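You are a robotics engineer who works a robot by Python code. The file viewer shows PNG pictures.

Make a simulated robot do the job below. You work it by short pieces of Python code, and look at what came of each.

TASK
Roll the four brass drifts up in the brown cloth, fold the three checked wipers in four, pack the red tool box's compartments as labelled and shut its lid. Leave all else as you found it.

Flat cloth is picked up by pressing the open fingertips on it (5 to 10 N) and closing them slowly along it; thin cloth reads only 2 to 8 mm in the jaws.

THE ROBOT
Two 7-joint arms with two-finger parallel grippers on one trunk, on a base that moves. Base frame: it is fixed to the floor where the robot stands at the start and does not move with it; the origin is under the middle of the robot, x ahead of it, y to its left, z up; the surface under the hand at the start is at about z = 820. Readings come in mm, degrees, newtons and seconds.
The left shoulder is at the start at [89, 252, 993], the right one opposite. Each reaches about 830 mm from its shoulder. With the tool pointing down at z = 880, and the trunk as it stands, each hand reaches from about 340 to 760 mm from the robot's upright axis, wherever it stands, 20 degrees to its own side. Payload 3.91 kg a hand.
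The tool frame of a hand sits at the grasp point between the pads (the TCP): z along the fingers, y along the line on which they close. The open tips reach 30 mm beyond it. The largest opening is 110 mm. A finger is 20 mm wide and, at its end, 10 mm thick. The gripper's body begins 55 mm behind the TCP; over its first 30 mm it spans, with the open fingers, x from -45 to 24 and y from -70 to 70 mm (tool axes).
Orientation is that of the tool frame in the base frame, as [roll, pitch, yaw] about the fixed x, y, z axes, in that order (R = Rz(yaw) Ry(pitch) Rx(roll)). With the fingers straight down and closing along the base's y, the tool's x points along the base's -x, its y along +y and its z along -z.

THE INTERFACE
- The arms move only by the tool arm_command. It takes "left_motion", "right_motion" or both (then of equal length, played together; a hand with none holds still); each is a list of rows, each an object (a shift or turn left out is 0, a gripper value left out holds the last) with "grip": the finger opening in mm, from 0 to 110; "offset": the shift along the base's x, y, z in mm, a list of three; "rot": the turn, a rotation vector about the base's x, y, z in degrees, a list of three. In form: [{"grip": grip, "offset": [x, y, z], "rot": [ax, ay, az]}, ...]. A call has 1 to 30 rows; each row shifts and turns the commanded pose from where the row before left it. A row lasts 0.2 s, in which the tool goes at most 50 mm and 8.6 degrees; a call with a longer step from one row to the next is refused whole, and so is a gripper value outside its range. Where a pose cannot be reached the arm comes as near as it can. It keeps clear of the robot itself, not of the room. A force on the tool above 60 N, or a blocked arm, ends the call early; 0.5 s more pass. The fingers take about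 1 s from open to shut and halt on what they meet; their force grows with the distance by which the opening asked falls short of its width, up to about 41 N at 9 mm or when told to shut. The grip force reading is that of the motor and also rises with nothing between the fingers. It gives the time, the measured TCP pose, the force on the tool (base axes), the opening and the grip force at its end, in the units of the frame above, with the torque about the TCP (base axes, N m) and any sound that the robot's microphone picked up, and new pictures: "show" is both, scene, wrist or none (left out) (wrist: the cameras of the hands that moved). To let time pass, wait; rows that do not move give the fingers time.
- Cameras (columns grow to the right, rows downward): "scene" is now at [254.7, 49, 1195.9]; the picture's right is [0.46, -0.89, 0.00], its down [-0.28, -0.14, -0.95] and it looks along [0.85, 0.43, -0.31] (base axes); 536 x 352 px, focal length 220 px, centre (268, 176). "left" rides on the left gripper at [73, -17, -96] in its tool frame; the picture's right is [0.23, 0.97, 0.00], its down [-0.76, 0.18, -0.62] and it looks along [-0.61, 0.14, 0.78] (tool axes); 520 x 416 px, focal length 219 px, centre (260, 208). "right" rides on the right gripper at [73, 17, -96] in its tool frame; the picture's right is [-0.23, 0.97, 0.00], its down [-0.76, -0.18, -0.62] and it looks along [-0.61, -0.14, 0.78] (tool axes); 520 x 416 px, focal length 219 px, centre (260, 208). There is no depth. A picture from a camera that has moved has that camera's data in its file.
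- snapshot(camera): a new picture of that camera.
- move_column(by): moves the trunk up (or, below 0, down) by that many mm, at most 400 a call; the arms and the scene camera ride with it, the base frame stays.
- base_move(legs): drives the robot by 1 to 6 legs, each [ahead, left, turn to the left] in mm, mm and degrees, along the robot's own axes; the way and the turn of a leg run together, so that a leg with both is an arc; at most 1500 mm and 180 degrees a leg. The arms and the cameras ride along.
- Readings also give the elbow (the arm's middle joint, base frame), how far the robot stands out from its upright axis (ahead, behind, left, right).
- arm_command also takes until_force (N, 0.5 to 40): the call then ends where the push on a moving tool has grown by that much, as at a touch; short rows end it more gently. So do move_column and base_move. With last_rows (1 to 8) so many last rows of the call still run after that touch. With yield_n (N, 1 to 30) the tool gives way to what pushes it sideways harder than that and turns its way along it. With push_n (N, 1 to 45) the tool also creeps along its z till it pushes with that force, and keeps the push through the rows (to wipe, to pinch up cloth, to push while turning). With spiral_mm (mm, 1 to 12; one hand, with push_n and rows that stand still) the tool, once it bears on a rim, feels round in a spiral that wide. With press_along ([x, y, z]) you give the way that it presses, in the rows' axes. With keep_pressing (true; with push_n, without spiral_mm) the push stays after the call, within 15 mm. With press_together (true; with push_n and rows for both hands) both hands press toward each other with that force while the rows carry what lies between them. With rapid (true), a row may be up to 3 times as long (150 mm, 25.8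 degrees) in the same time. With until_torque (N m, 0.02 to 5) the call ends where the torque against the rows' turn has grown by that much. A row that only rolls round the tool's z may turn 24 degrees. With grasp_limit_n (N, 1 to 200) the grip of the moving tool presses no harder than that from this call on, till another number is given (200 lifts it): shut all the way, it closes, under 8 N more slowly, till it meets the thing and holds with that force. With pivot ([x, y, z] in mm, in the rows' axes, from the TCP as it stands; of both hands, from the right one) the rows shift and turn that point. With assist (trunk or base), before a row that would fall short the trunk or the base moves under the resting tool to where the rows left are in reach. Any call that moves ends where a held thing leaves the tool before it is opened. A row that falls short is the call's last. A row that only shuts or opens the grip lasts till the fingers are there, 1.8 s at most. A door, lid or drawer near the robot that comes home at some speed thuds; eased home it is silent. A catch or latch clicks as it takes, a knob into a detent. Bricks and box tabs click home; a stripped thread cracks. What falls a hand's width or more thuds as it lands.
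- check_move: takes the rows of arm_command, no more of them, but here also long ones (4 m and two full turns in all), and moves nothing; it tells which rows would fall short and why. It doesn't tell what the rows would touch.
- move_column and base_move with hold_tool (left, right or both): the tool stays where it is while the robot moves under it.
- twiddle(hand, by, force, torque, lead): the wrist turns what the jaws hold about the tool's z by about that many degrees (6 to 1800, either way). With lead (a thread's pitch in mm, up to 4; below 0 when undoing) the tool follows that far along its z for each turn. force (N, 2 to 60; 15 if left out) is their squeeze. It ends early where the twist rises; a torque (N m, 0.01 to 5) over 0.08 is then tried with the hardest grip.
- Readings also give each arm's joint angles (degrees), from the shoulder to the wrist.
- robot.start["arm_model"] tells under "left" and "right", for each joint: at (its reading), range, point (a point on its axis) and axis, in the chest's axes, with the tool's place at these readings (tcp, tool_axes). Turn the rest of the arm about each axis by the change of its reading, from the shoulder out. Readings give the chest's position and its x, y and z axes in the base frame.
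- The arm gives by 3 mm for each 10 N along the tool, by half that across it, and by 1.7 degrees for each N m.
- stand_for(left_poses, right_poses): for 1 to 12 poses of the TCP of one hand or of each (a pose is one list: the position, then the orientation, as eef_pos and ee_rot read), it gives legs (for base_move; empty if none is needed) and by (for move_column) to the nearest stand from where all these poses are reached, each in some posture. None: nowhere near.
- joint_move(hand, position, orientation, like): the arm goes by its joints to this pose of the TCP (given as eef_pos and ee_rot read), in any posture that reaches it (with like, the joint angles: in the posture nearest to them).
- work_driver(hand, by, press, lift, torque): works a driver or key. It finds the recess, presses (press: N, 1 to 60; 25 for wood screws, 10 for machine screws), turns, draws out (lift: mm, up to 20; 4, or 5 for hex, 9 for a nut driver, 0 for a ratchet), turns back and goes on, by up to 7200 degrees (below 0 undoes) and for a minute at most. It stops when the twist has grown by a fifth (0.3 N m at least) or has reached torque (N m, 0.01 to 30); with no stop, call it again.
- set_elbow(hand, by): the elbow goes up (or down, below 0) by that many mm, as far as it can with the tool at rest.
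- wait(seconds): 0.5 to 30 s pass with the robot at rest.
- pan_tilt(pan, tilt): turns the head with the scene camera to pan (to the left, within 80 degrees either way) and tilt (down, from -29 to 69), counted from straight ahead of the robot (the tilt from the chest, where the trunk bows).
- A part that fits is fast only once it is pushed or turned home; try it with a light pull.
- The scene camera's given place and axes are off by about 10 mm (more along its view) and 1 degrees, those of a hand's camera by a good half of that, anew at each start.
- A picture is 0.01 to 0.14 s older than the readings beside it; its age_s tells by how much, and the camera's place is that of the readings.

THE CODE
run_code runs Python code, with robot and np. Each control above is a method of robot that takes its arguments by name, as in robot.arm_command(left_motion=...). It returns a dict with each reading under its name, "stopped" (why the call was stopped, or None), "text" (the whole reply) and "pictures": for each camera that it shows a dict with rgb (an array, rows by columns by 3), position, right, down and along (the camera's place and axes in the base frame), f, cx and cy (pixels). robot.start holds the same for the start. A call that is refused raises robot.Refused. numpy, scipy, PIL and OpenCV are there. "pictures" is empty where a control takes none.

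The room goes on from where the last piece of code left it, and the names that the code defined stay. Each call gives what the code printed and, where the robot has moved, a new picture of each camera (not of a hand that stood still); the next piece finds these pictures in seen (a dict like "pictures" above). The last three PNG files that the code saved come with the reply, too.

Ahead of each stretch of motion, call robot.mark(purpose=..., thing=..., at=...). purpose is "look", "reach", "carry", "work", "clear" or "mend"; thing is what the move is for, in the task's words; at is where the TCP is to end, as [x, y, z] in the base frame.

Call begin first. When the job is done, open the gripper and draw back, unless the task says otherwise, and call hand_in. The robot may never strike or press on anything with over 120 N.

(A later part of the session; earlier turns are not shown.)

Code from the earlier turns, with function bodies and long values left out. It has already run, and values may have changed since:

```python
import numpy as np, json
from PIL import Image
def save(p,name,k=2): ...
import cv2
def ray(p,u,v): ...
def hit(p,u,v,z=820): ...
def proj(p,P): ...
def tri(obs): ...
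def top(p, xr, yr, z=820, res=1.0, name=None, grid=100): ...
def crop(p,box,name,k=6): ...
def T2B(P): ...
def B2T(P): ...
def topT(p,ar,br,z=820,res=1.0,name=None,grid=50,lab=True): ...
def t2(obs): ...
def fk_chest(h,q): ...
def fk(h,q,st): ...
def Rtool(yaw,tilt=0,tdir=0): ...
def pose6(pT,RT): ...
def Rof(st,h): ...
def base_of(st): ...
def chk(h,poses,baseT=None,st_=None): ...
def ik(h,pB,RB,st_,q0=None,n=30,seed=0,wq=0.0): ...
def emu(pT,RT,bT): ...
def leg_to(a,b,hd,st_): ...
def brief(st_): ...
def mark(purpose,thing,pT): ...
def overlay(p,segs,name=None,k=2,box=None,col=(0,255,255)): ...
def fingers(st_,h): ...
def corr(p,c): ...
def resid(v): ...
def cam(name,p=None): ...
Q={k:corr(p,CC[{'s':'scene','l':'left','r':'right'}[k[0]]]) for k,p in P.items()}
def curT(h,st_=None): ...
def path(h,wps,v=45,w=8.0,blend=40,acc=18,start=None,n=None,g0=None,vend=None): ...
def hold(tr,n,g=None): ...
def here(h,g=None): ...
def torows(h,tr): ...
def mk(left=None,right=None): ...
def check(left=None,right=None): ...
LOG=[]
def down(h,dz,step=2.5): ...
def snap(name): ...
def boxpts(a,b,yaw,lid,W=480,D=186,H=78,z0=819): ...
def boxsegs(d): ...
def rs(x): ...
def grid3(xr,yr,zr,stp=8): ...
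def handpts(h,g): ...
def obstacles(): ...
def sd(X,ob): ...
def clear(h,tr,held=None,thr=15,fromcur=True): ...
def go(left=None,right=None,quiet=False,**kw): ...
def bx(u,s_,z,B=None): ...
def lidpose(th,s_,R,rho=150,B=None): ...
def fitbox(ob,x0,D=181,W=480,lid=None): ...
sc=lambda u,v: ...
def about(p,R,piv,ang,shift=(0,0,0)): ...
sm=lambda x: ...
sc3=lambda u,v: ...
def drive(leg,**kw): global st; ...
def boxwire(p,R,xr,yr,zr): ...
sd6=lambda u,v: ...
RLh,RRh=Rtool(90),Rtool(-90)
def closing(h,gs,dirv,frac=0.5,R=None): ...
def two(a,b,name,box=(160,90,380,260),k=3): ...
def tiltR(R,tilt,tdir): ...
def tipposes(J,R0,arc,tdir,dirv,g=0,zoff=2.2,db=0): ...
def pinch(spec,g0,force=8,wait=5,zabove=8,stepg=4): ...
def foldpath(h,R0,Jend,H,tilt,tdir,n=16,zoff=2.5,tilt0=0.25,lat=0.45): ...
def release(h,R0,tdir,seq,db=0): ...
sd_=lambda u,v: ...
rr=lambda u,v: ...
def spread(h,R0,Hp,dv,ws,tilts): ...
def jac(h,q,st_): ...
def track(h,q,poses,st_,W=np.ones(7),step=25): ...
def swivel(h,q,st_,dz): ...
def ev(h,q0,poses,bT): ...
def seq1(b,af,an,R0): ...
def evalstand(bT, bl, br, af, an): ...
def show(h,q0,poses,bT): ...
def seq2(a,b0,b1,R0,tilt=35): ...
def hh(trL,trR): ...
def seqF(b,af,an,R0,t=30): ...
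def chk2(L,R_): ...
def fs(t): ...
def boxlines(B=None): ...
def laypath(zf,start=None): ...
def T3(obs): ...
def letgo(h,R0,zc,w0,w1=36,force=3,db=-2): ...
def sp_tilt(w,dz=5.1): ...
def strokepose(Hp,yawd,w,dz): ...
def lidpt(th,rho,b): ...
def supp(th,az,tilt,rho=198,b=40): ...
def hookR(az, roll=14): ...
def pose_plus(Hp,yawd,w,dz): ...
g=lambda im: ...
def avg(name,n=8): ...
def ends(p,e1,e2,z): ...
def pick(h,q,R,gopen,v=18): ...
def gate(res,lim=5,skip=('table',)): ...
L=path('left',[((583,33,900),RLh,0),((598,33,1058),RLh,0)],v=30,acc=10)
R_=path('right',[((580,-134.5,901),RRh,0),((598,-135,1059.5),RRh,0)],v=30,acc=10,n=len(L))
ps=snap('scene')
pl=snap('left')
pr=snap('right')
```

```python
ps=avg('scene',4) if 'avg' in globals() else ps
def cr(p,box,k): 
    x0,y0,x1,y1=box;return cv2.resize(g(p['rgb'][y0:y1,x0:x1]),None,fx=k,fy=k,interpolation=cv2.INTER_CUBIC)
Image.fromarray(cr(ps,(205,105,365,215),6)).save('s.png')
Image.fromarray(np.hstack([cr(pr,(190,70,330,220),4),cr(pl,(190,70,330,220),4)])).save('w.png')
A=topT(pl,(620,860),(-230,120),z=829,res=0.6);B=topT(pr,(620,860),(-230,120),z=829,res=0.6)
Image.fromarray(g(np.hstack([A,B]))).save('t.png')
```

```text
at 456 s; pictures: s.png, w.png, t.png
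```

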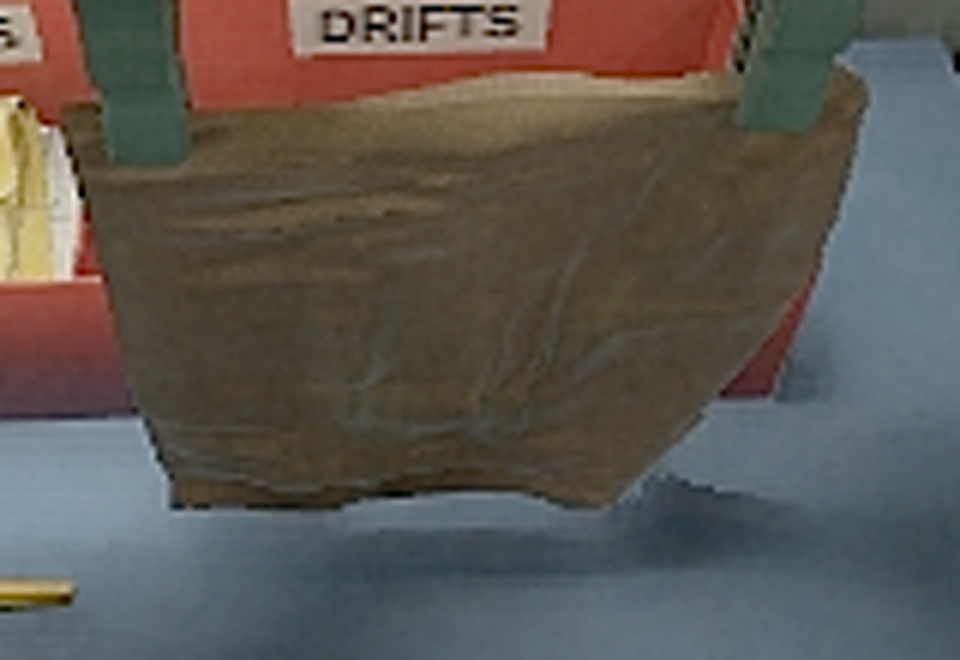

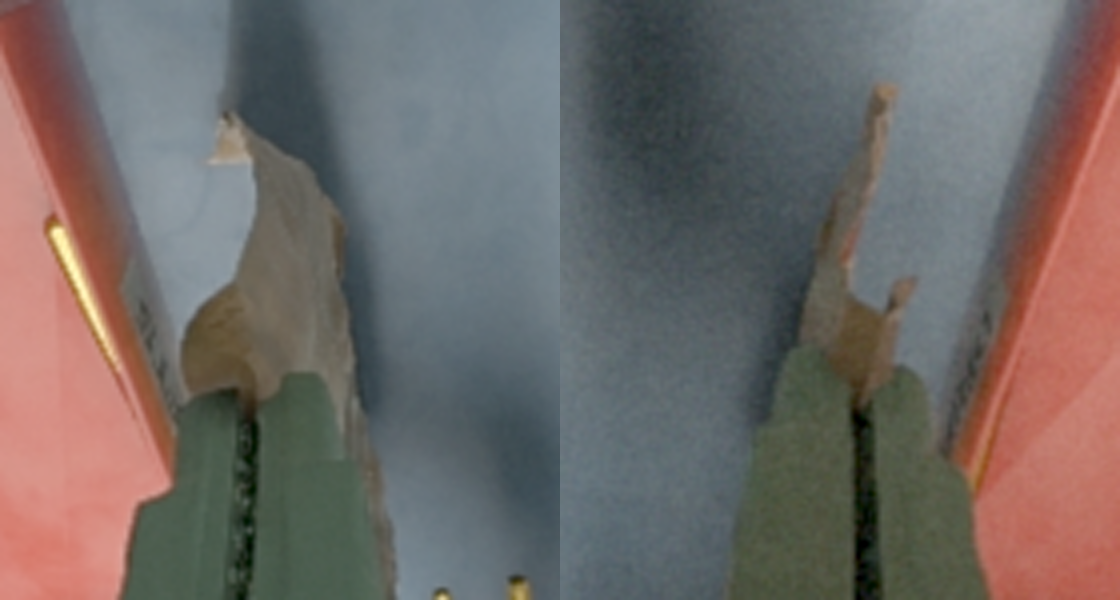

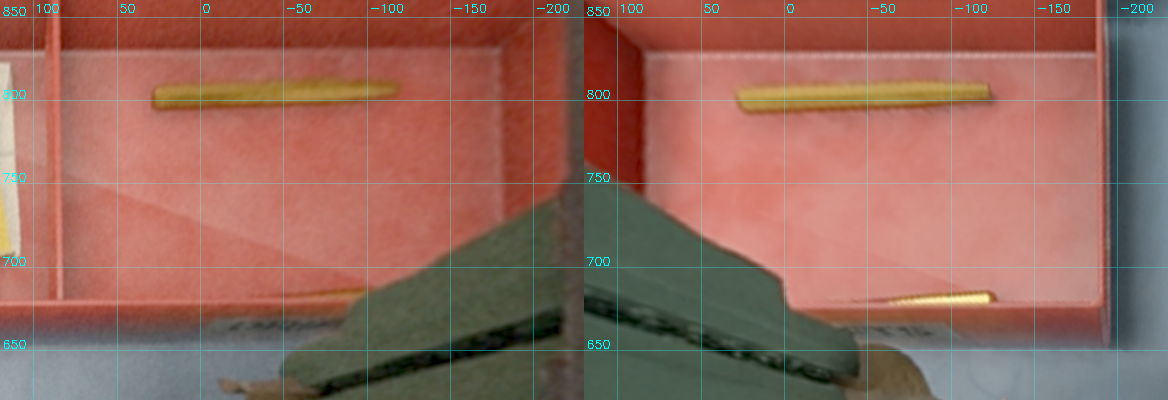

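```python
def onplane_a(p,uv,a):
    d=p['along']+np.array(p['right'])*(uv[0]-p['cx'])/p['f']+np.array(p['down'])*(uv[1]-p['cy'])/p['f']
    o=B2T(p['position']);dT=B2T(np.array(p['position'])+d)-o
    return o+dT*(a-o[0])/dT[0]
for nm,(x,y) in dict(TL=(65,105),TR=(868,85),BL=(172,508),BM=(450,492),BR=(605,508),RM=(800,290),RM2=(720,400)).items():
    print(nm,onplane_a(ps,(205+x/6,105+y/6),594).round(0))
for a in (590,600,610,620):
    print(a,onplane_a(pr,(190+225/4,70+115/4),a).round(0))
for z in (820,830,850):
    print(z,hit(pr,(190+225/4,70+115/4),z),hit(pr,(190+208/4,70+162/4),z),hit(pr,(190+250/4,70+162/4),z), hit(pl,(190+(882-560)/4,70+85/4),z))
```

```text
TL [ 594.   53. 1032.]
TR [ 594. -160. 1033.]
BL [594.  50. 837.]
BM [594. -56. 843.]
BR [ 594. -117.  829.]
RM [ 594. -162.  953.]
RM2 [ 594. -148.  897.]
590 [ 590. -184. 1029.]
600 [ 600. -165.  933.]
610 [ 610. -146.  837.]
620 [ 620. -127.  741.]
Traceback (most recent call last):
  File "code177", line 10, in <module>
    print(z,hit(pr,(190+225/4,70+115/4),z),hit(pr,(190+208/4,70+162/4),z),hit(pr,(190+250/4,70+162/4),z), hit(pl,(190+(882-560)/4,70+85/4),z))
            ~~~^^^^^^^^^^^^^^^^^^^^^^^^^^^
  File "code3", line 7, in hit
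    d=ray(p,u,v); o=np.array(p['position']); return o+d*(z-o[2])/d[2]
  File "code3", line 4, in ray
    d=np.array(p['along'])+np.array(p['right'])*(u-p['cx'])/p['f']+np.array(p['down'])*(v-p['cy'])/p['f']
                                                 ~^~~~~~~~
TypeError: unsupported operand type(s) for -: 'tuple' and 'float'
at 456 s; pictures: none, as the robot has not moved
```

```python
L=path('left',[((590,33.5,1088),RLh,0)],v=20,acc=9)
R_=path('right',[((590,-135,1089),RRh,0)],v=20,acc=9,n=len(L))
mark('mend','brown cloth',(590,33,1088))
r=go(left=L,right=R_)
ps=snap('scene');pl=snap('left');pr=snap('right')
Image.fromarray(cr(ps,(195,85,375,215),6)).save('s.png')
Image.fromarray(np.hstack([cr(pr,(190,70,330,220),4),cr(pl,(190,70,330,220),4)])).save('w.png')
```

```text
t=457.2 stopped=None
left: T=[ 589.8   33.6 1088.5] x=[-0.0, 1.0, 0.0] z=[0.0, 0.0, -1.0] F=[-0.3  0.7  0.4] M=[-0.1, -0.08, 0.0] w=2.0 gf=6.4 q=[136.1, 19.8, -83.7, 92.7, 106.9, -101.1, -14.4] elb=[ 486.6  316.6 1211. ]
right: T=[ 589.9 -134.8 1089.7] x=[0.0, -1.0, 0.0] z=[0.0, -0.0, -1.0] F=[ 0.2  0.2 -0.3] M=[0.0, 0.04, 0.01] w=2.3 gf=5.3 q=[137.2, 29.3, -85.0, 98.1, 108.0, -101.4, -19.0] elb=[ 466.4 -409.4 1211.2]
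baseT=[109.2 -17.2] hd=0.0 chestz=1121.7
left joints allow a turn about the tool's z of: [160.0, -200.0]
right joints allow a turn about the tool's z of: [200.0, -150.0]
stops so far: 2, the hardest at 76 N
at 457 s; pictures: scene, right, left, s.png, w.png
```

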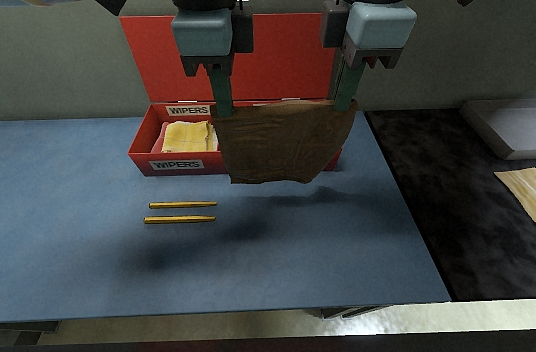

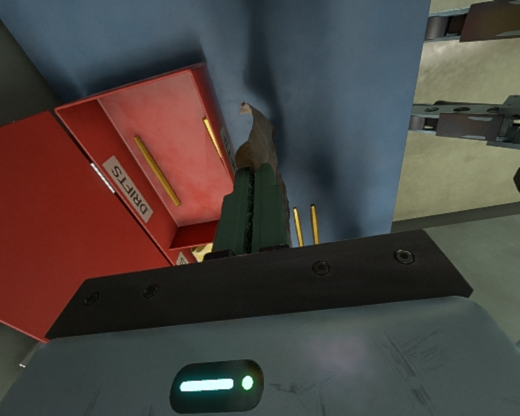

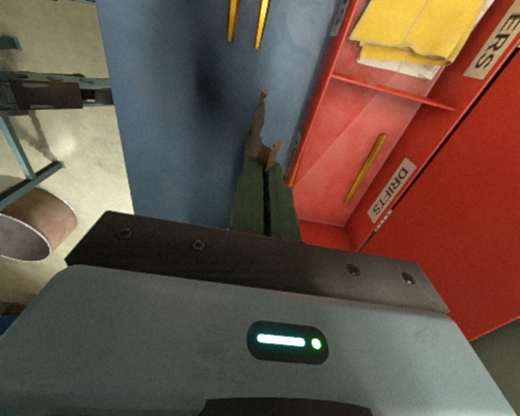

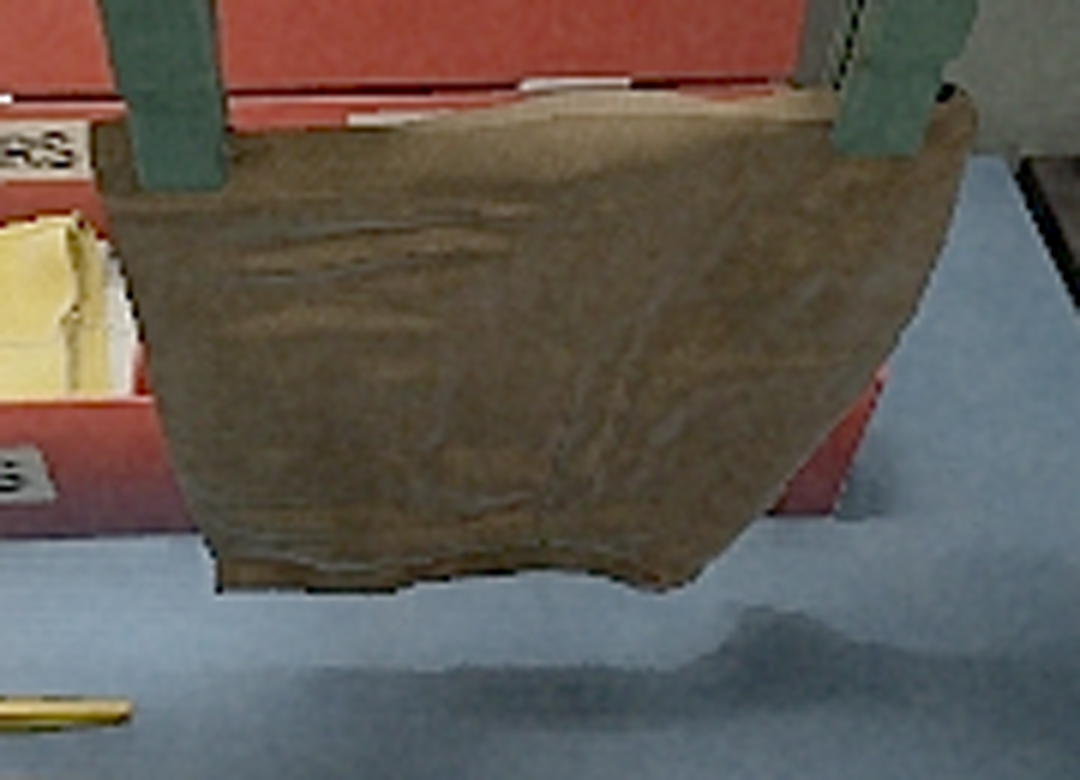

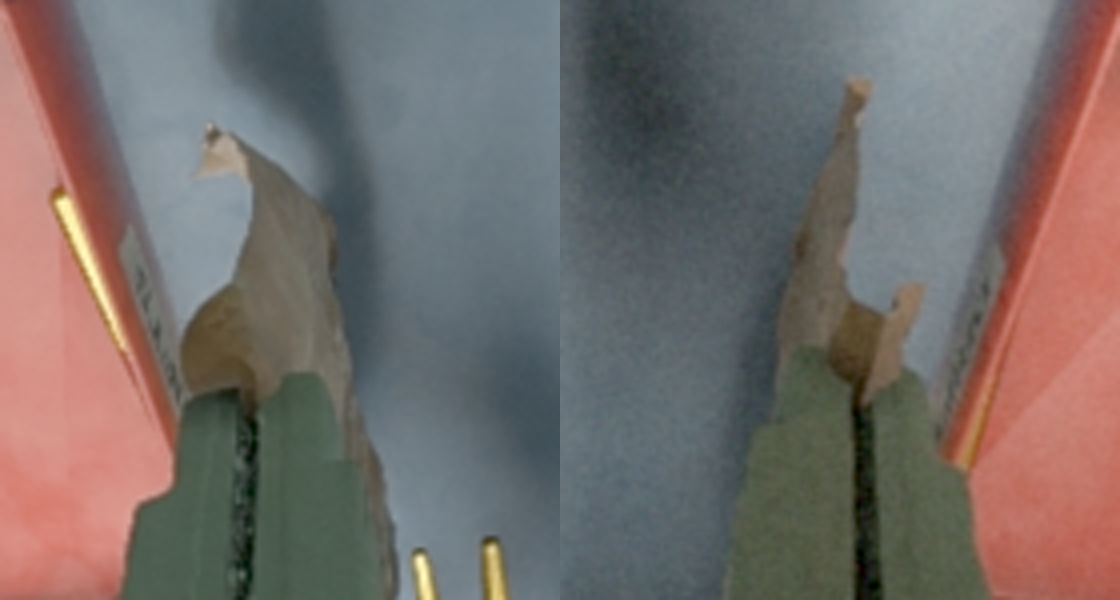

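```python
def laypath(h,R0,b,dz):
    tr=path(h,[((604,b,1050+dz),R0,0),((590,b,1022+dz),R0,0),((450,b,885+dz),R0,0),((416,b,866+dz),R0,0)],v=24,acc=9,blend=20)
    return tr
L=laypath('left',RLh,33.5,0);R_=laypath('right',RRh,-135,1)
for h,tr in (('left',L),('right',R_)):
    p,R0,_=tr[-1]
    tr+=[(p+[0,0,0],R0,16),(p+[0,0,2],R0,26),(p+[-2,0,14],R0,30),(p+[0,0,36],R0,30),(p+[6,0,60],R0,30)]
print(len(L),len(R_),min(hh(L,R_)))
gate(clear('left',L));gate(clear('right',R_))
check(left=L,right=R_)
```

```text
21 21 38
left clearance: {}
right clearance: {}
rows 21 every row is in reach
at 457 s; pictures: scene
```

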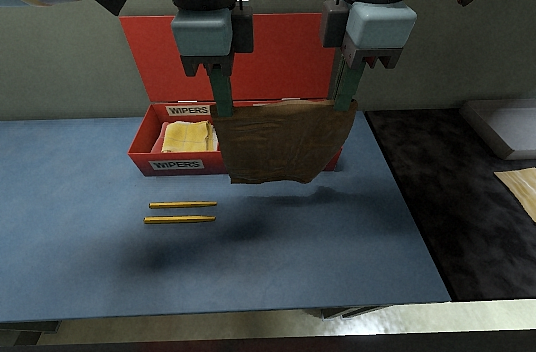

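```python
mark('mend','brown cloth',(416,33,866))
r=go(left=L[:-5],right=R_[:-5])
ps=snap('scene');pl=snap('left');pr=snap('right')
def v3(ar=(350,680),br=(-230,120),z=821,res=0.8,cams=None,name='t.png'):
    ims=[topT(p,ar,br,z=z,res=res) for p in (cams or (pl,ps,pr))]
    Image.fromarray(g(np.hstack(ims))).save(name)
v3()
```

```text
t=461.0 stopped=None
left: T=[416.2  33.  866.3] x=[-0.0, 1.0, -0.0] z=[0.0, -0.0, -1.0] F=[-0.3 -0.4  0.3] M=[-0.09, -0.08, 0.0] w=2.0 gf=6.1 q=[117.3, 21.8, -100.1, 132.5, 81.3, -83.0, 21.5] elb=[ 499.4  327.8 1097.2]
right: T=[ 417.3 -135.4  867.2] x=[0.0, -1.0, 0.0] z=[-0.0, -0.0, -1.0] F=[0.3 0.8 0.2] M=[0.04, 0.07, 0.01] w=2.3 gf=5.4 q=[117.4, 34.5, -101.0, 139.0, 80.4, -83.2, 14.9] elb=[ 467.9 -436.6 1098.7]
baseT=[109.2 -17.2] hd=0.0 chestz=1121.4
left joints allow a turn about the tool's z of: [190.0, -150.0]
right joints allow a turn about the tool's z of: [160.0, -190.0]
stops so far: 2, the hardest at 76 N
at 461 s; pictures: scene, right, left, t.png
```

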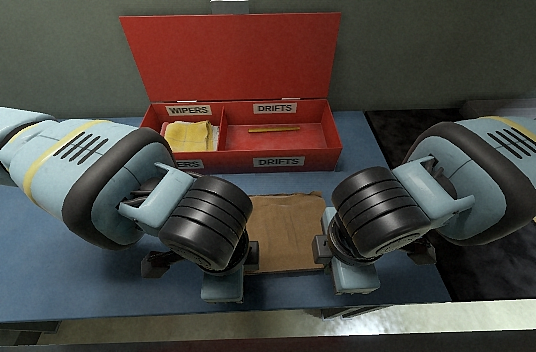

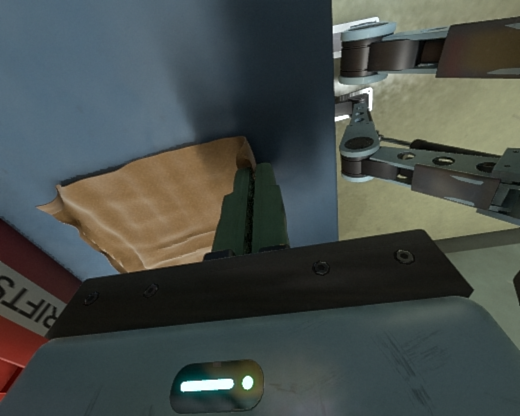

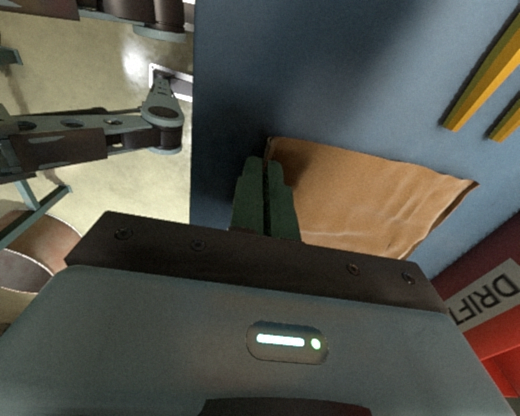

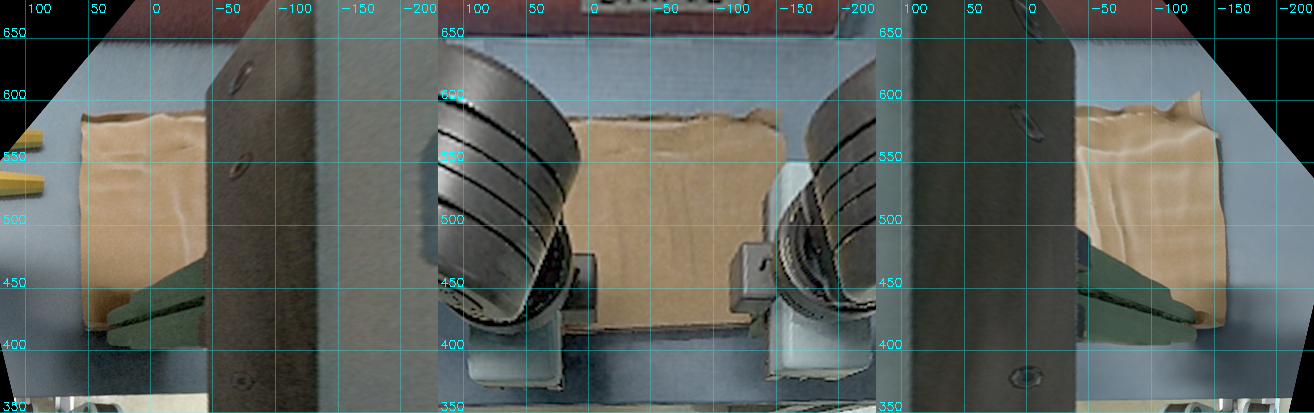

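```python
trs={}
for h,R0,b,dz in (('left',RLh,33.3,0),('right',RRh,-135,1.5)):
    tr=[(np.array([410,b,862+dz]),R0,0),(np.array([405,b,856+dz]),R0,0),(np.array([403,b,852+dz]),R0,0),
        (np.array([403,b,852+dz]),R0,13),(np.array([402,b,852+dz]),R0,20),(np.array([399,b,853+dz]),R0,26),(np.array([397,b,860+dz]),R0,28),(np.array([398,b,878+dz]),R0,28),(np.array([404,b,900+dz]),R0,28),(np.array([410,b,912+dz]),R0,28)]
    trs[h]=tr
check(**trs)
```

```text
rows 10 every row is in reach
at 461 s; pictures: scene
```

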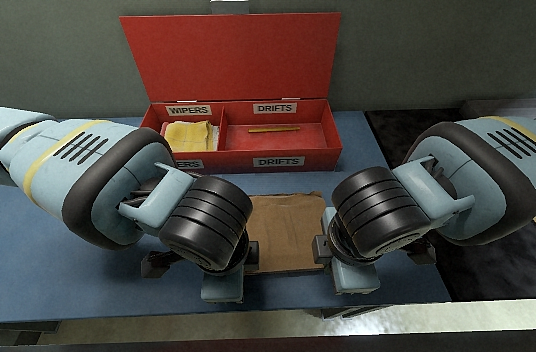

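```python
mark('mend','brown cloth',(410,33,912))
r=go(**trs)
ps=snap('scene');pl=snap('left');pr=snap('right')
v3()
```

```text
t=468.6 stopped=None
left: T=[410.3  33.3 911.3] x=[0.0, 1.0, 0.0] z=[-0.01, 0.0, -1.0] F=[-0.4  0.4  0.3] M=[-0.03, -0.07, 0.0] w=29.0 gf=0.0 q=[121.5, 21.9, -94.8, 134.0, 89.5, -85.5, 22.0] elb=[ 499.5  327.8 1126. ]
right: T=[ 408.6 -135.4  913.7] x=[0.0, -1.0, 0.0] z=[0.01, -0.0, -1.0] F=[ 0.4 -0.1  0. ] M=[0.0, 0.07, 0.01] w=29.0 gf=0.1 q=[122.8, 34.6, -96.0, 141.8, 88.9, -85.2, 16.7] elb=[ 467.7 -436.6 1131.1]
baseT=[109.2 -17.2] hd=0.0 chestz=1123.0
left joints allow a turn about the tool's z of: [190.0, -150.0]
right joints allow a turn about the tool's z of: [150.0, -180.0]
stops so far: 2, the hardest at 76 N
at 469 s; pictures: scene, right, left, t.png
```

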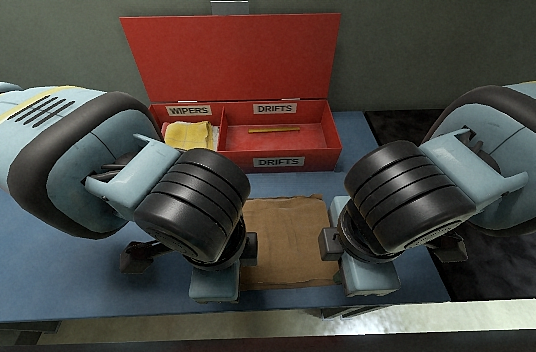

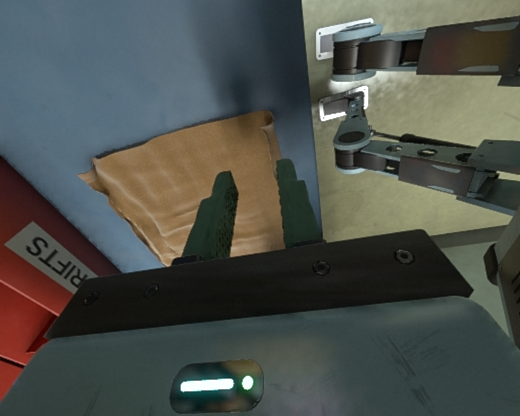

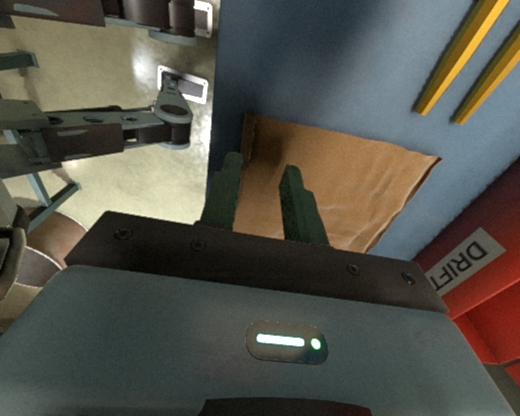

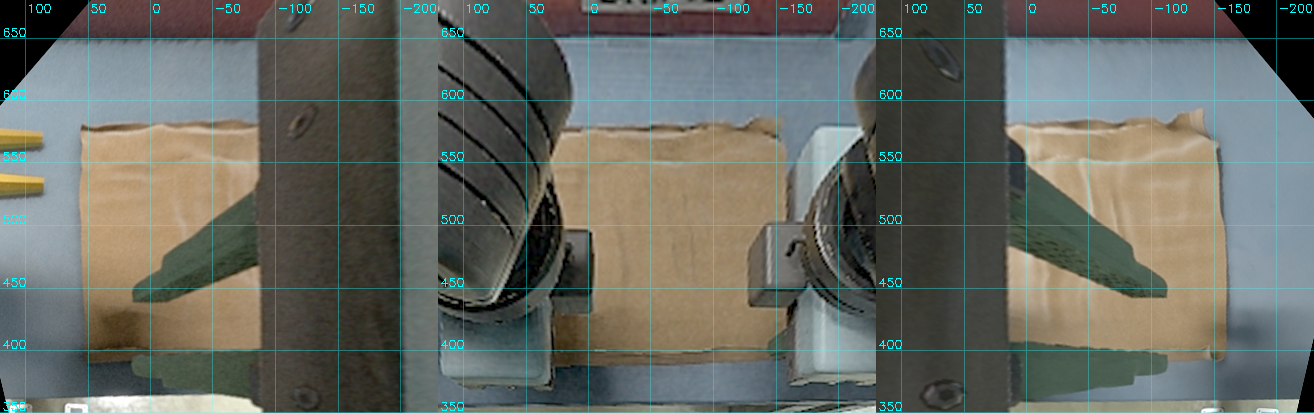

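```python
import linecache,re
ks=sorted([k for k in linecache.cache if re.fullmatch(r'code\d+',k)],key=lambda s:int(s[4:]))
print(len(ks),ks[:3],ks[-3:])
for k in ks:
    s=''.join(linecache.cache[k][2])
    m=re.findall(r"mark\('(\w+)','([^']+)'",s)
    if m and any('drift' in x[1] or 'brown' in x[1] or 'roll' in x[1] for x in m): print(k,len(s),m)
```

```text
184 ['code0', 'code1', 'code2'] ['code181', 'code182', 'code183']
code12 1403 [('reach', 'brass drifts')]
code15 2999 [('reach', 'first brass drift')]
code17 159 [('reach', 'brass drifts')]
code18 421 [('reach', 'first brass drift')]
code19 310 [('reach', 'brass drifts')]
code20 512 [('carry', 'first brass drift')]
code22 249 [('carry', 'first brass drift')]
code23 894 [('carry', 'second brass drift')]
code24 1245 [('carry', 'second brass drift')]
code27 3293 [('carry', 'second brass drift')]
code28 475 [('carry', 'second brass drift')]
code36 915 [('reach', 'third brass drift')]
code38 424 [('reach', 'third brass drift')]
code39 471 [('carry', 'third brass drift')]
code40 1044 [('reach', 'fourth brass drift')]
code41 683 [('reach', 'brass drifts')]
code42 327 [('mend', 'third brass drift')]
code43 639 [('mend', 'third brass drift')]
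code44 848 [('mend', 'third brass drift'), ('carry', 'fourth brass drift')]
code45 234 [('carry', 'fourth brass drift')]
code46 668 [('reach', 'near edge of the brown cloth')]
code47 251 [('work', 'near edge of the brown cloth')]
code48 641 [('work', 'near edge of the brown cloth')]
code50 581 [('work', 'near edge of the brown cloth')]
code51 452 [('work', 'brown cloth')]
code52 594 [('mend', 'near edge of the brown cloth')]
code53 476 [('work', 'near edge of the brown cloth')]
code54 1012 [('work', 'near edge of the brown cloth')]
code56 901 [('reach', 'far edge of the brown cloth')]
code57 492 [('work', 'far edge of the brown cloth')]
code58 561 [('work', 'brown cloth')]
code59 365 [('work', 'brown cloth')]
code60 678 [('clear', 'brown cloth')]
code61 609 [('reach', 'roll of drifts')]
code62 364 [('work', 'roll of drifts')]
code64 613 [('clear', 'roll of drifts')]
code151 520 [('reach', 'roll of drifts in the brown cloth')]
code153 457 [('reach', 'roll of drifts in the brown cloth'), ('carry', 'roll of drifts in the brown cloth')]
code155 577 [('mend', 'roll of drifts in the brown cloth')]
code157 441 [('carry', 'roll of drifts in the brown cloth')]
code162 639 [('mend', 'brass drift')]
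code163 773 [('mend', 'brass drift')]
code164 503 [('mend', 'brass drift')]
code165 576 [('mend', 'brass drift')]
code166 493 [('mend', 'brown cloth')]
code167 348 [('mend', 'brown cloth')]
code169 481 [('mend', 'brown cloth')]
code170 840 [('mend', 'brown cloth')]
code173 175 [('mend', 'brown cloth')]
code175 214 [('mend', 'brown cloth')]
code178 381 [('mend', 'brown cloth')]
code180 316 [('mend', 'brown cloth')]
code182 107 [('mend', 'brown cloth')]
at 469 s; pictures: none, as the robot has not moved
```

```python
for i,s_ in enumerate(LOG[:75]):
    if i>=8: print(i,round(s_['time_s']),'L',np.round(B2T(s_['left_eef_pos'])),s_['left_grip_width'],'R',np.round(B2T(s_['right_eef_pos'])),s_['right_grip_width'])
def cz(k,box,z): return cr(Q[k],box,z)
Image.fromarray(np.vstack([np.hstack([cz('r13',(170,170,330,280),3),cz('r25',(170,150,330,260),3)]),np.hstack([cz('s24',(190,190,350,300),3),cz('r26',(240,80,400,190),3)])])).save('s.png')
```

```text
8 45 L [691. 391. 904.] 13.9 R [479. 205. 901.] 14.9
9 48 L [691. 391. 904.] 13.9 R [647.  81. 967.] 0.0
10 54 L [689. 391. 904.] 12.9 R [ 731.   59. 1043.] 0.0
11 56 L [711. 370. 899.] 34.3 R [ 733.   59. 1041.] 0.0
12 57 L [704. 371. 898.] 3.0 R [ 731.   60. 1042.] 0.0
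13 60 L [657. 369. 898.] 3.0 R [ 733.   59. 1041.] 0.0
14 63 L [657. 369. 898.] 3.0 R [ 770.   51. 1052.] 0.0
15 66 L [657. 368. 898.] 3.0 R [592. -40. 900.] 32.7
16 67 L [656. 368. 899.] 3.0 R [588. -40. 900.] 3.0
17 74 L [657. 246. 897.] 3.0 R [ 656. -168.  899.] 3.0
18 78 L [731. 460. 926.] 29.0 R [469. -62. 966.] 38.9
19 81 L [768. 461. 851.] 29.0 R [510. -60. 966.] 38.9
20 86 L [497. 208. 872.] 12.2 R [511. -60. 966.] 38.9
21 90 L [814. 489. 895.] 24.1 R [510. -60. 966.] 38.9
22 92 L [830. 488. 858.] 24.1 R [504. 209. 872.] 16.8
23 94 L [831. 489. 853.] 24.1 R [504. 209. 872.] 16.8
24 95 L [831. 489. 853.] 14.9 R [503. 210. 862.] 16.8
25 96 L [831. 489. 853.] 14.9 R [503. 210. 853.] 16.8
26 99 L [601. 470. 914.] 14.5 R [479. 209. 866.] 12.2
27 101 L [601. 470. 914.] 14.5 R [479. 209. 865.] 12.2
28 105 L [455. 209. 885.] 14.5 R [429.  40. 915.] 40.3
29 106 L [456. 209. 868.] 14.9 R [429.  41. 915.] 40.3
30 110 L [417. 295. 862.] 31.7 R [415. 122. 863.] 31.0
31 112 L [416. 295. 849.] 31.7 R [414. 122. 850.] 31.0
32 114 L [428. 295. 848.] 1.7 R [426. 122. 850.] 7.9
33 117 L [457. 296. 881.] 1.7 R [452. 121. 883.] 7.9
34 119 L [498. 296. 880.] 16.5 R [492. 121. 881.] 15.5
35 121 L [410. 294. 861.] 19.5 R [407. 123. 863.] 21.4
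36 124 L [418. 293. 849.] 5.6 R [414. 123. 850.] 1.7
37 127 L [490. 296. 876.] 1.7 R [487. 121. 877.] 1.7
38 128 L [506. 296. 874.] 1.7 R [494. 122. 876.] 1.7
39 132 L [596. 293. 863.] 22.4 R [594. 123. 864.] 23.8
40 135 L [586. 294. 848.] 2.0 R [582. 123. 850.] 1.7
41 138 L [422. 294. 889.] 2.0 R [417. 123. 890.] 1.7
42 140 L [430. 294. 856.] 2.0 R [425. 123. 857.] 1.7
43 143 L [462. 262. 904.] 66.3 R [465.  19. 885.] 23.8
44 144 L [470. 210. 852.] 57.1 R [468.  30. 900.] 90.4
45 147 L [475. 210. 852.] 30.0 R [468.  30. 900.] 90.4
46 149 L [515. 210. 889.] 29.7 R [468.  30. 900.] 90.4
47 151 L [465. 210. 859.] 29.7 R [468.  30. 900.] 90.4
48 153 L [464. 210. 857.] 29.7 R [468.  30. 900.] 90.4
49 156 L [560. 325. 959.] 23.4 R [560.  95. 960.] 25.4
50 162 L [603.  19. 866.] 23.4 R [ 617. -172.  868.] 25.4
51 165 L [597.  27. 849.] 5.9 R [ 606. -169.  851.] 0.0
52 167 L [592.  27. 861.] 34.6 R [ 602. -170.  862.] 35.0
53 172 L [576.  27. 849.] 2.6 R [ 584. -169.  851.] 2.0
54 175 L [391.  19. 854.] 2.6 R [ 406. -186.  854.] 2.0
55 178 L [347.  20. 901.] 24.1 R [ 363. -186.  904.] 24.1
56 181 L [400. 260. 950.] 43.2 R [411.   6. 867.] 51.2
57 185 L [400. 260. 950.] 43.2 R [413. -14. 852.] 3.3
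58 187 L [400. 260. 950.] 43.2 R [419. -60. 905.] 3.3
59 190 L [400. 260. 950.] 43.2 R [ 433. -177.  858.] 3.0
60 193 L [400. 260. 950.] 43.2 R [ 439. -229.  909.] 25.7
61 195 L [400. 260. 950.] 43.2 R [ 427. -121.  861.] 13.9
62 196 L [400. 260. 950.] 43.2 R [ 427. -121.  853.] 13.9
63 199 L [400. 260. 950.] 43.2 R [ 432. -162.  857.] 101.6
64 203 L [560.  30. 950.] 43.2 R [ 560. -187.  950.] 45.5
65 210 L [609. 609. 866.] 43.2 R [599. 394. 868.] 45.5
66 214 L [590. 610. 849.] 2.6 R [579. 394. 850.] 2.3
67 218 L [409. 621. 850.] 2.6 R [397. 408. 852.] 2.3
68 225 L [368. 621. 905.] 23.8 R [356. 408. 907.] 24.4
69 228 L [ 620.  690. 1000.] 91.1 R [434. 603. 867.] 46.2
70 233 L [ 620.  690. 1000.] 91.1 R [432. 586. 852.] 5.6
71 237 L [ 620.  690. 1000.] 91.1 R [435. 412. 855.] 3.0
72 239 L [ 620.  690. 1000.] 91.1 R [435. 463. 898.] 12.9
73 244 L [497. 692. 856.] 104.9 R [571. 384. 940.] 43.9
74 247 L [505. 547. 848.] 104.3 R [570. 385. 939.] 43.9
at 469 s; pictures: s.png
```

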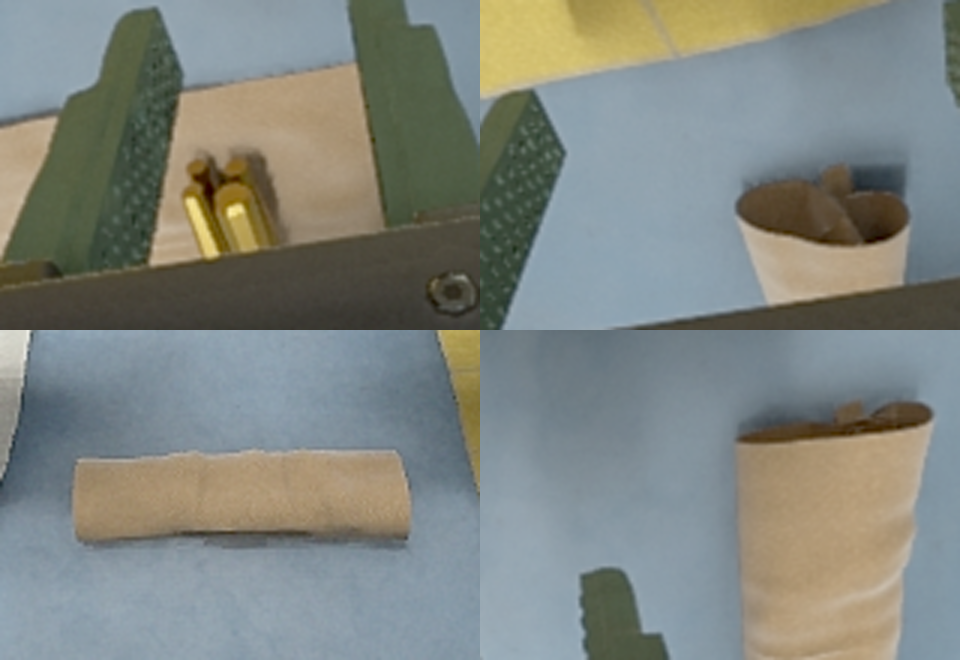

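```python
Image.fromarray(g(np.hstack([topT(pl,(490,610),(60,270),z=826,res=0.35,grid=10),topT(ps,(490,610),(60,270),z=826,res=0.35,grid=10)]))).save('t.png')
RD1=Rtool(-85,16,180)
L=path('left',[((470,90,925),RLh,50),((549.5,168,915),RLh,68),((549.5,168,888),RLh,68)],v=36,acc=12,blend=30)
R_=path('right',[((520,-110,960),RRh,26),((660,-55,962),Rtool(-87,8,180),24),((700,-48,945),RD1,24),((696,-48,905),RD1,24)],v=42,acc=13,blend=30)
L=path('left',[((470,90,925),RLh,50),((549.5,168,915),RLh,68),((549.5,168,888),RLh,68)],v=36,acc=12,blend=30,n=len(R_))
print(len(L),len(R_),hh(L,R_))
gate(clear('left',L));gate(clear('right',R_))
check(left=L,right=R_)
```

```text
12 12 [40, 46, 53, 62, 67, 75, 87, 102, 120, 129, 127, 127]
left clearance: {}
right clearance: {'fing-front': (6.1, 12)}
rows 12 every row is in reach
at 469 s; pictures: scene, t.png
```

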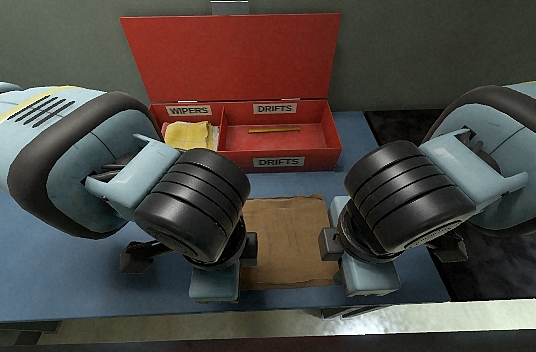

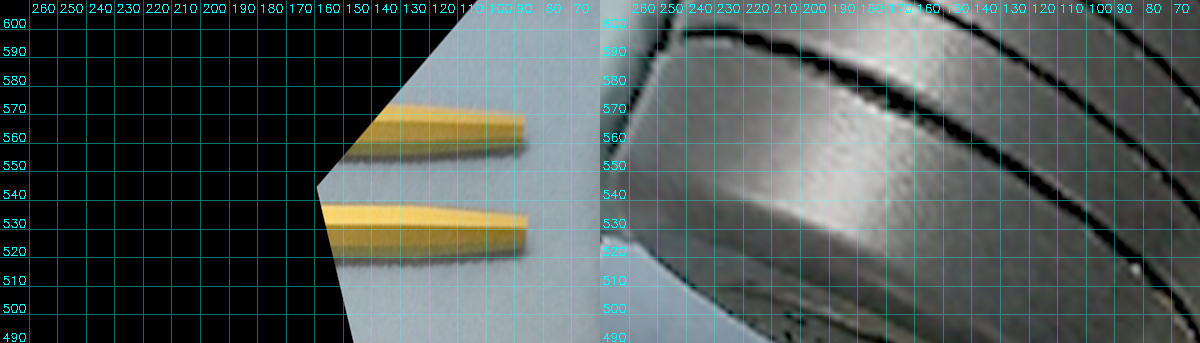

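```python
R_=path('right',[((520,-110,960),RRh,26),((660,-55,962),Rtool(-87,8,180),24),((706,-48,945),RD1,24),((702,-48,905),RD1,24)],v=42,acc=13,blend=30)
L=path('left',[((470,90,925),RLh,50),((546.5,168,915),RLh,68),((546.5,168,882),RLh,68)],v=36,acc=12,blend=30,n=len(R_))
gate(clear('left',L));gate(clear('right',R_))
mark('mend','brass drifts',(546.5,168,849))
r=go(left=L,right=R_)
ps=snap('scene');pl=snap('left');pr=snap('right')
Image.fromarray(g(np.vstack([topT(pl,(490,610),(60,270),z=826,res=0.25,grid=10),topT(pr,(640,760),(-150,60),z=829,res=0.25,grid=10)]))).save('t.png')
```

```text
left clearance: {}
right clearance: {'fing-front': (12.1, 12)}
t=471.5 stopped=None
left: T=[545.6 167.8 882.3] x=[-0.0, 1.0, 0.0] z=[0.01, 0.0, -1.0] F=[-0.4  0.3 -0.4] M=[-0.02, -0.06, 0.01] w=67.7 gf=0.1 q=[119.4, 46.3, -98.1, 119.9, 86.1, -83.1, -15.8] elb=[ 430.6  451.8 1111. ]
right: T=[702.6 -47.8 904.9] x=[0.08, -1.0, -0.03] z=[-0.28, 0.0, -0.96] F=[ 0.5 -0.1  0.4] M=[-0.01, 0.06, 0.0] w=23.1 gf=0.1 q=[117.4, -1.5, -93.0, 41.2, 102.5, -98.9, -51.7] elb=[ 509.7 -233.  1102.8]
baseT=[109.2 -17.2] hd=0.0 chestz=1122.3
left joints allow a turn about the tool's z of: [150.0, -190.0]
right joints allow a turn about the tool's z of: [230.0, -120.0]
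stops so far: 2, the hardest at 76 N
at 471 s; pictures: scene, right, left, t.png
```

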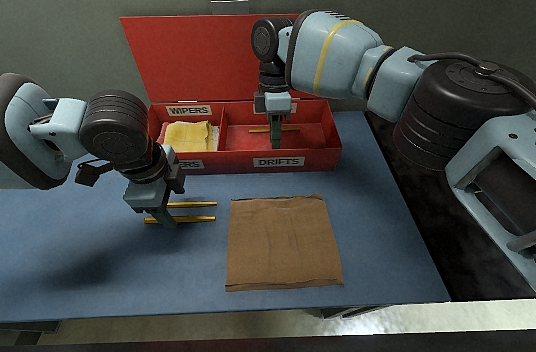

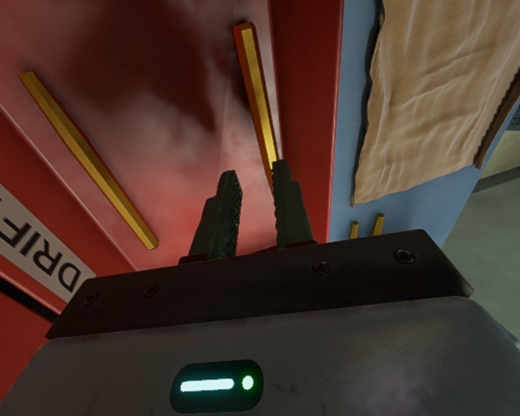

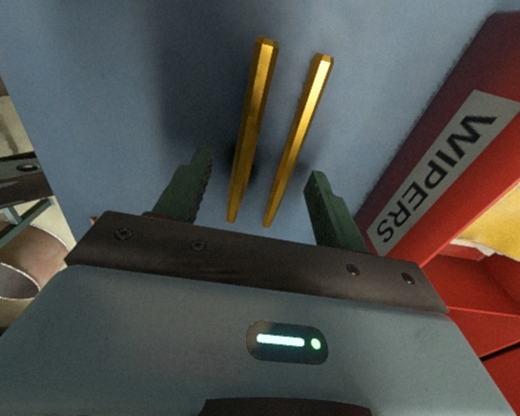

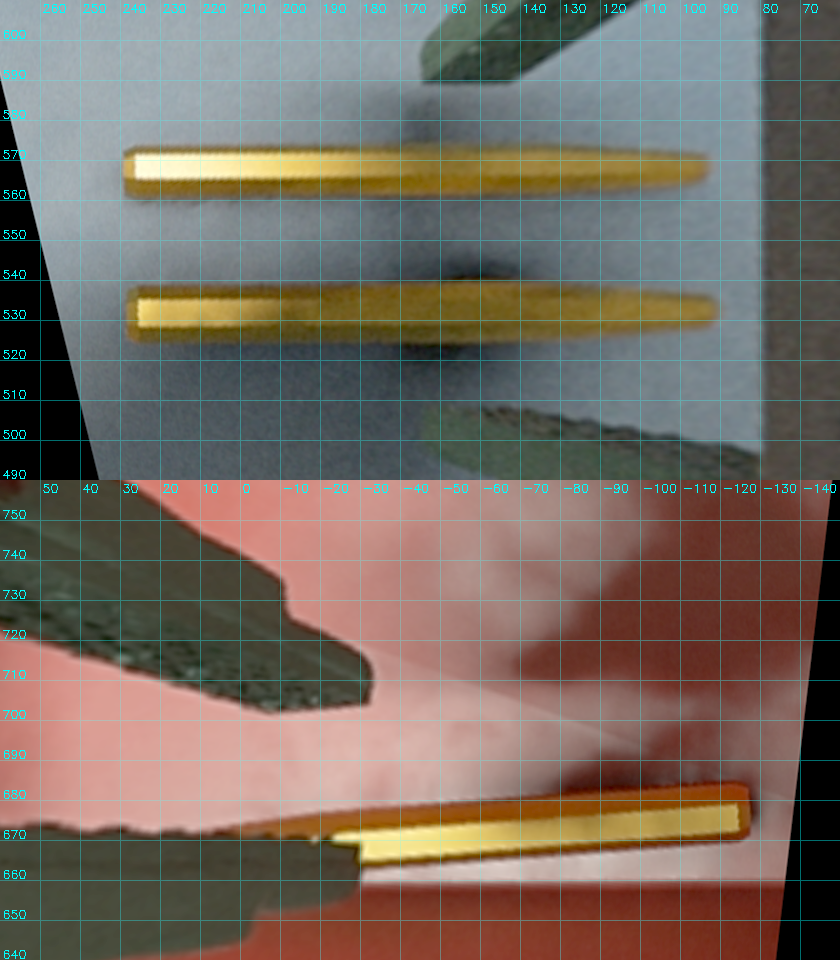

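```python
q=np.array([549,168,851.])
L=path('left',[(q,RLh,68)],v=14,acc=7)
L+=[(q,RLh,float(w_)) for w_ in (60,52,44,37,31)]+[(q,RLh,0)]*2
RD1=Rtool(-86,16,180)
qd=np.array([691.8,-58,860.2])
R_=path('right',[((695,-56,885),RD1,23),(qd+[0,0,7],RD1,23)],v=12,acc=6)
R_+=hold(R_,len(L)-len(R_))
clear('right',R_+[(qd,RD1,23)])
mark('mend','brass drifts',q)
r=go(left=L,right=R_)
pl=snap('left');pr=snap('right')
Image.fromarray(g(np.vstack([topT(pl,(490,610),(60,270),z=826,res=0.25,grid=10),topT(pr,(640,760),(-150,60),z=834,res=0.25,grid=10)]))).save('t.png')
```

```text
right clearance: {'fing-front': (1.8, 13), 'fing-table': (7.3, 13)}
t=479.9 stopped=None
left: T=[549.2 168.  851.3] x=[0.01, 1.0, 0.0] z=[-0.0, 0.0, -1.0] F=[-1.   0.8  0.2] M=[-0.06, -0.15, 0.01] w=27.1 gf=41.2 q=[116.0, 45.5, -99.5, 117.7, 82.9, -80.9, -17.2] elb=[ 433.6  448.8 1094.8]
right: T=[691.5 -58.4 867.2] x=[0.07, -1.0, -0.02] z=[-0.28, -0.0, -0.96] F=[ 0.6 -0.   0.4] M=[-0.02, 0.08, 0.02] w=23.1 gf=0.0 q=[114.0, 2.5, -93.5, 48.5, 100.2, -95.3, -48.0] elb=[ 510.4 -257.1 1082. ]
baseT=[109.2 -17.2] hd=0.0 chestz=1122.3
left joints allow a turn about the tool's z of: [150.0, -190.0]
right joints allow a turn about the tool's z of: [220.0, -120.0]
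stops so far: 2, the hardest at 76 N
at 481 s; pictures: scene, right, left, t.png
```

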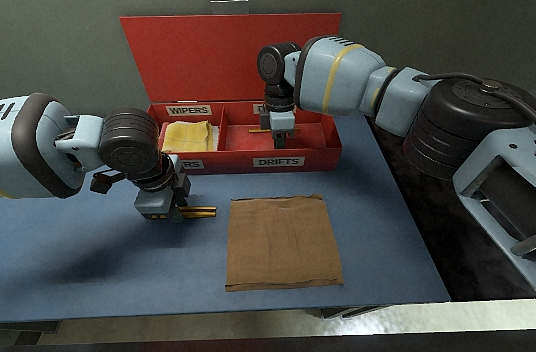

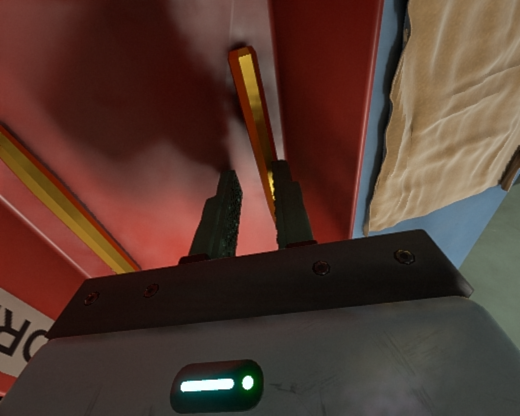

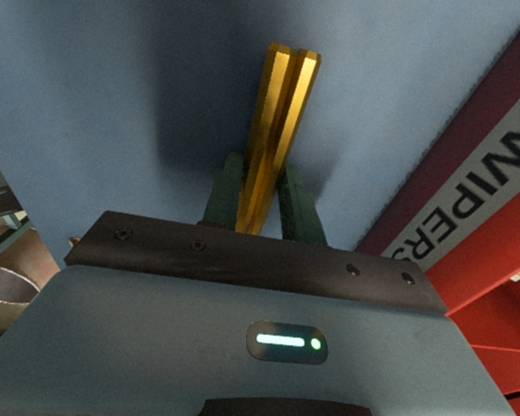

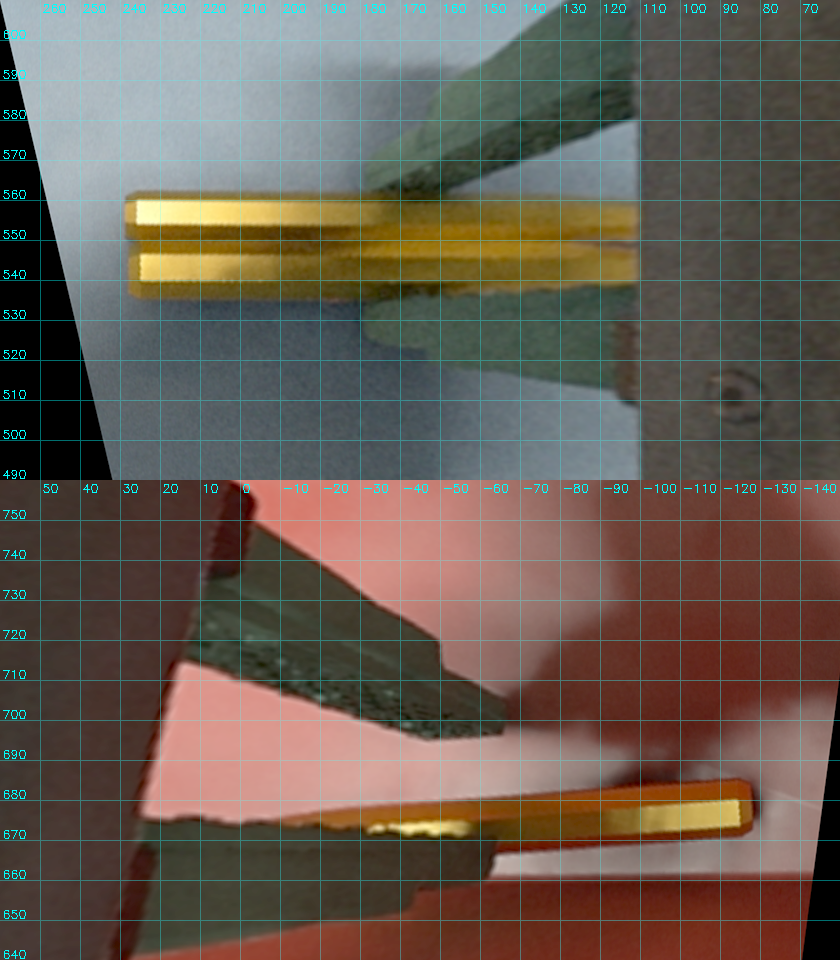

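```python
p,_=curT('right')
mark('mend','brass drift',qd)
r=go(right=[(np.array([692.3,-58,z]),RD1,23) for z in np.arange(865.5,856,-1.5)],until_force=3)
p,_=curT('right')
```

```text
t=482.7 stopped=stopped in row 5 (right hand): the force on the tool changed by as much as was asked; the commanded pose now lies on the row's line, as far along as the tool got
left: T=[549.2 168.  851.3] x=[0.01, 1.0, 0.0] z=[-0.0, 0.0, -1.0] F=[-0.9  0.8  0.4] M=[-0.06, -0.15, 0.01] w=27.1 gf=40.3 q=[116.0, 45.5, -99.5, 117.7, 82.9, -80.9, -17.2] elb=[ 433.6  448.8 1094.8]
right: T=[692.5 -58.1 863.5] x=[0.07, -1.0, -0.02] z=[-0.28, -0.0, -0.96] F=[0.4 0.3 0.7] M=[-0.05, 0.06, 0.02] w=23.1 gf=0.4 q=[113.6, 2.2, -93.4, 47.7, 99.9, -95.1, -48.5] elb=[ 510.2 -254.8 1079.9]
baseT=[109.2 -17.2] hd=0.0 chestz=1122.3
right joints allow a turn about the tool's z of: [220.0, -120.0]
stops so far: 2, the hardest at 76 N
stopped in row 5 (right hand): the force on the tool changed by as much as was asked; the commanded pose now lies on the row's line, as far along as the tool got
at 483 s; pictures: scene, right
```

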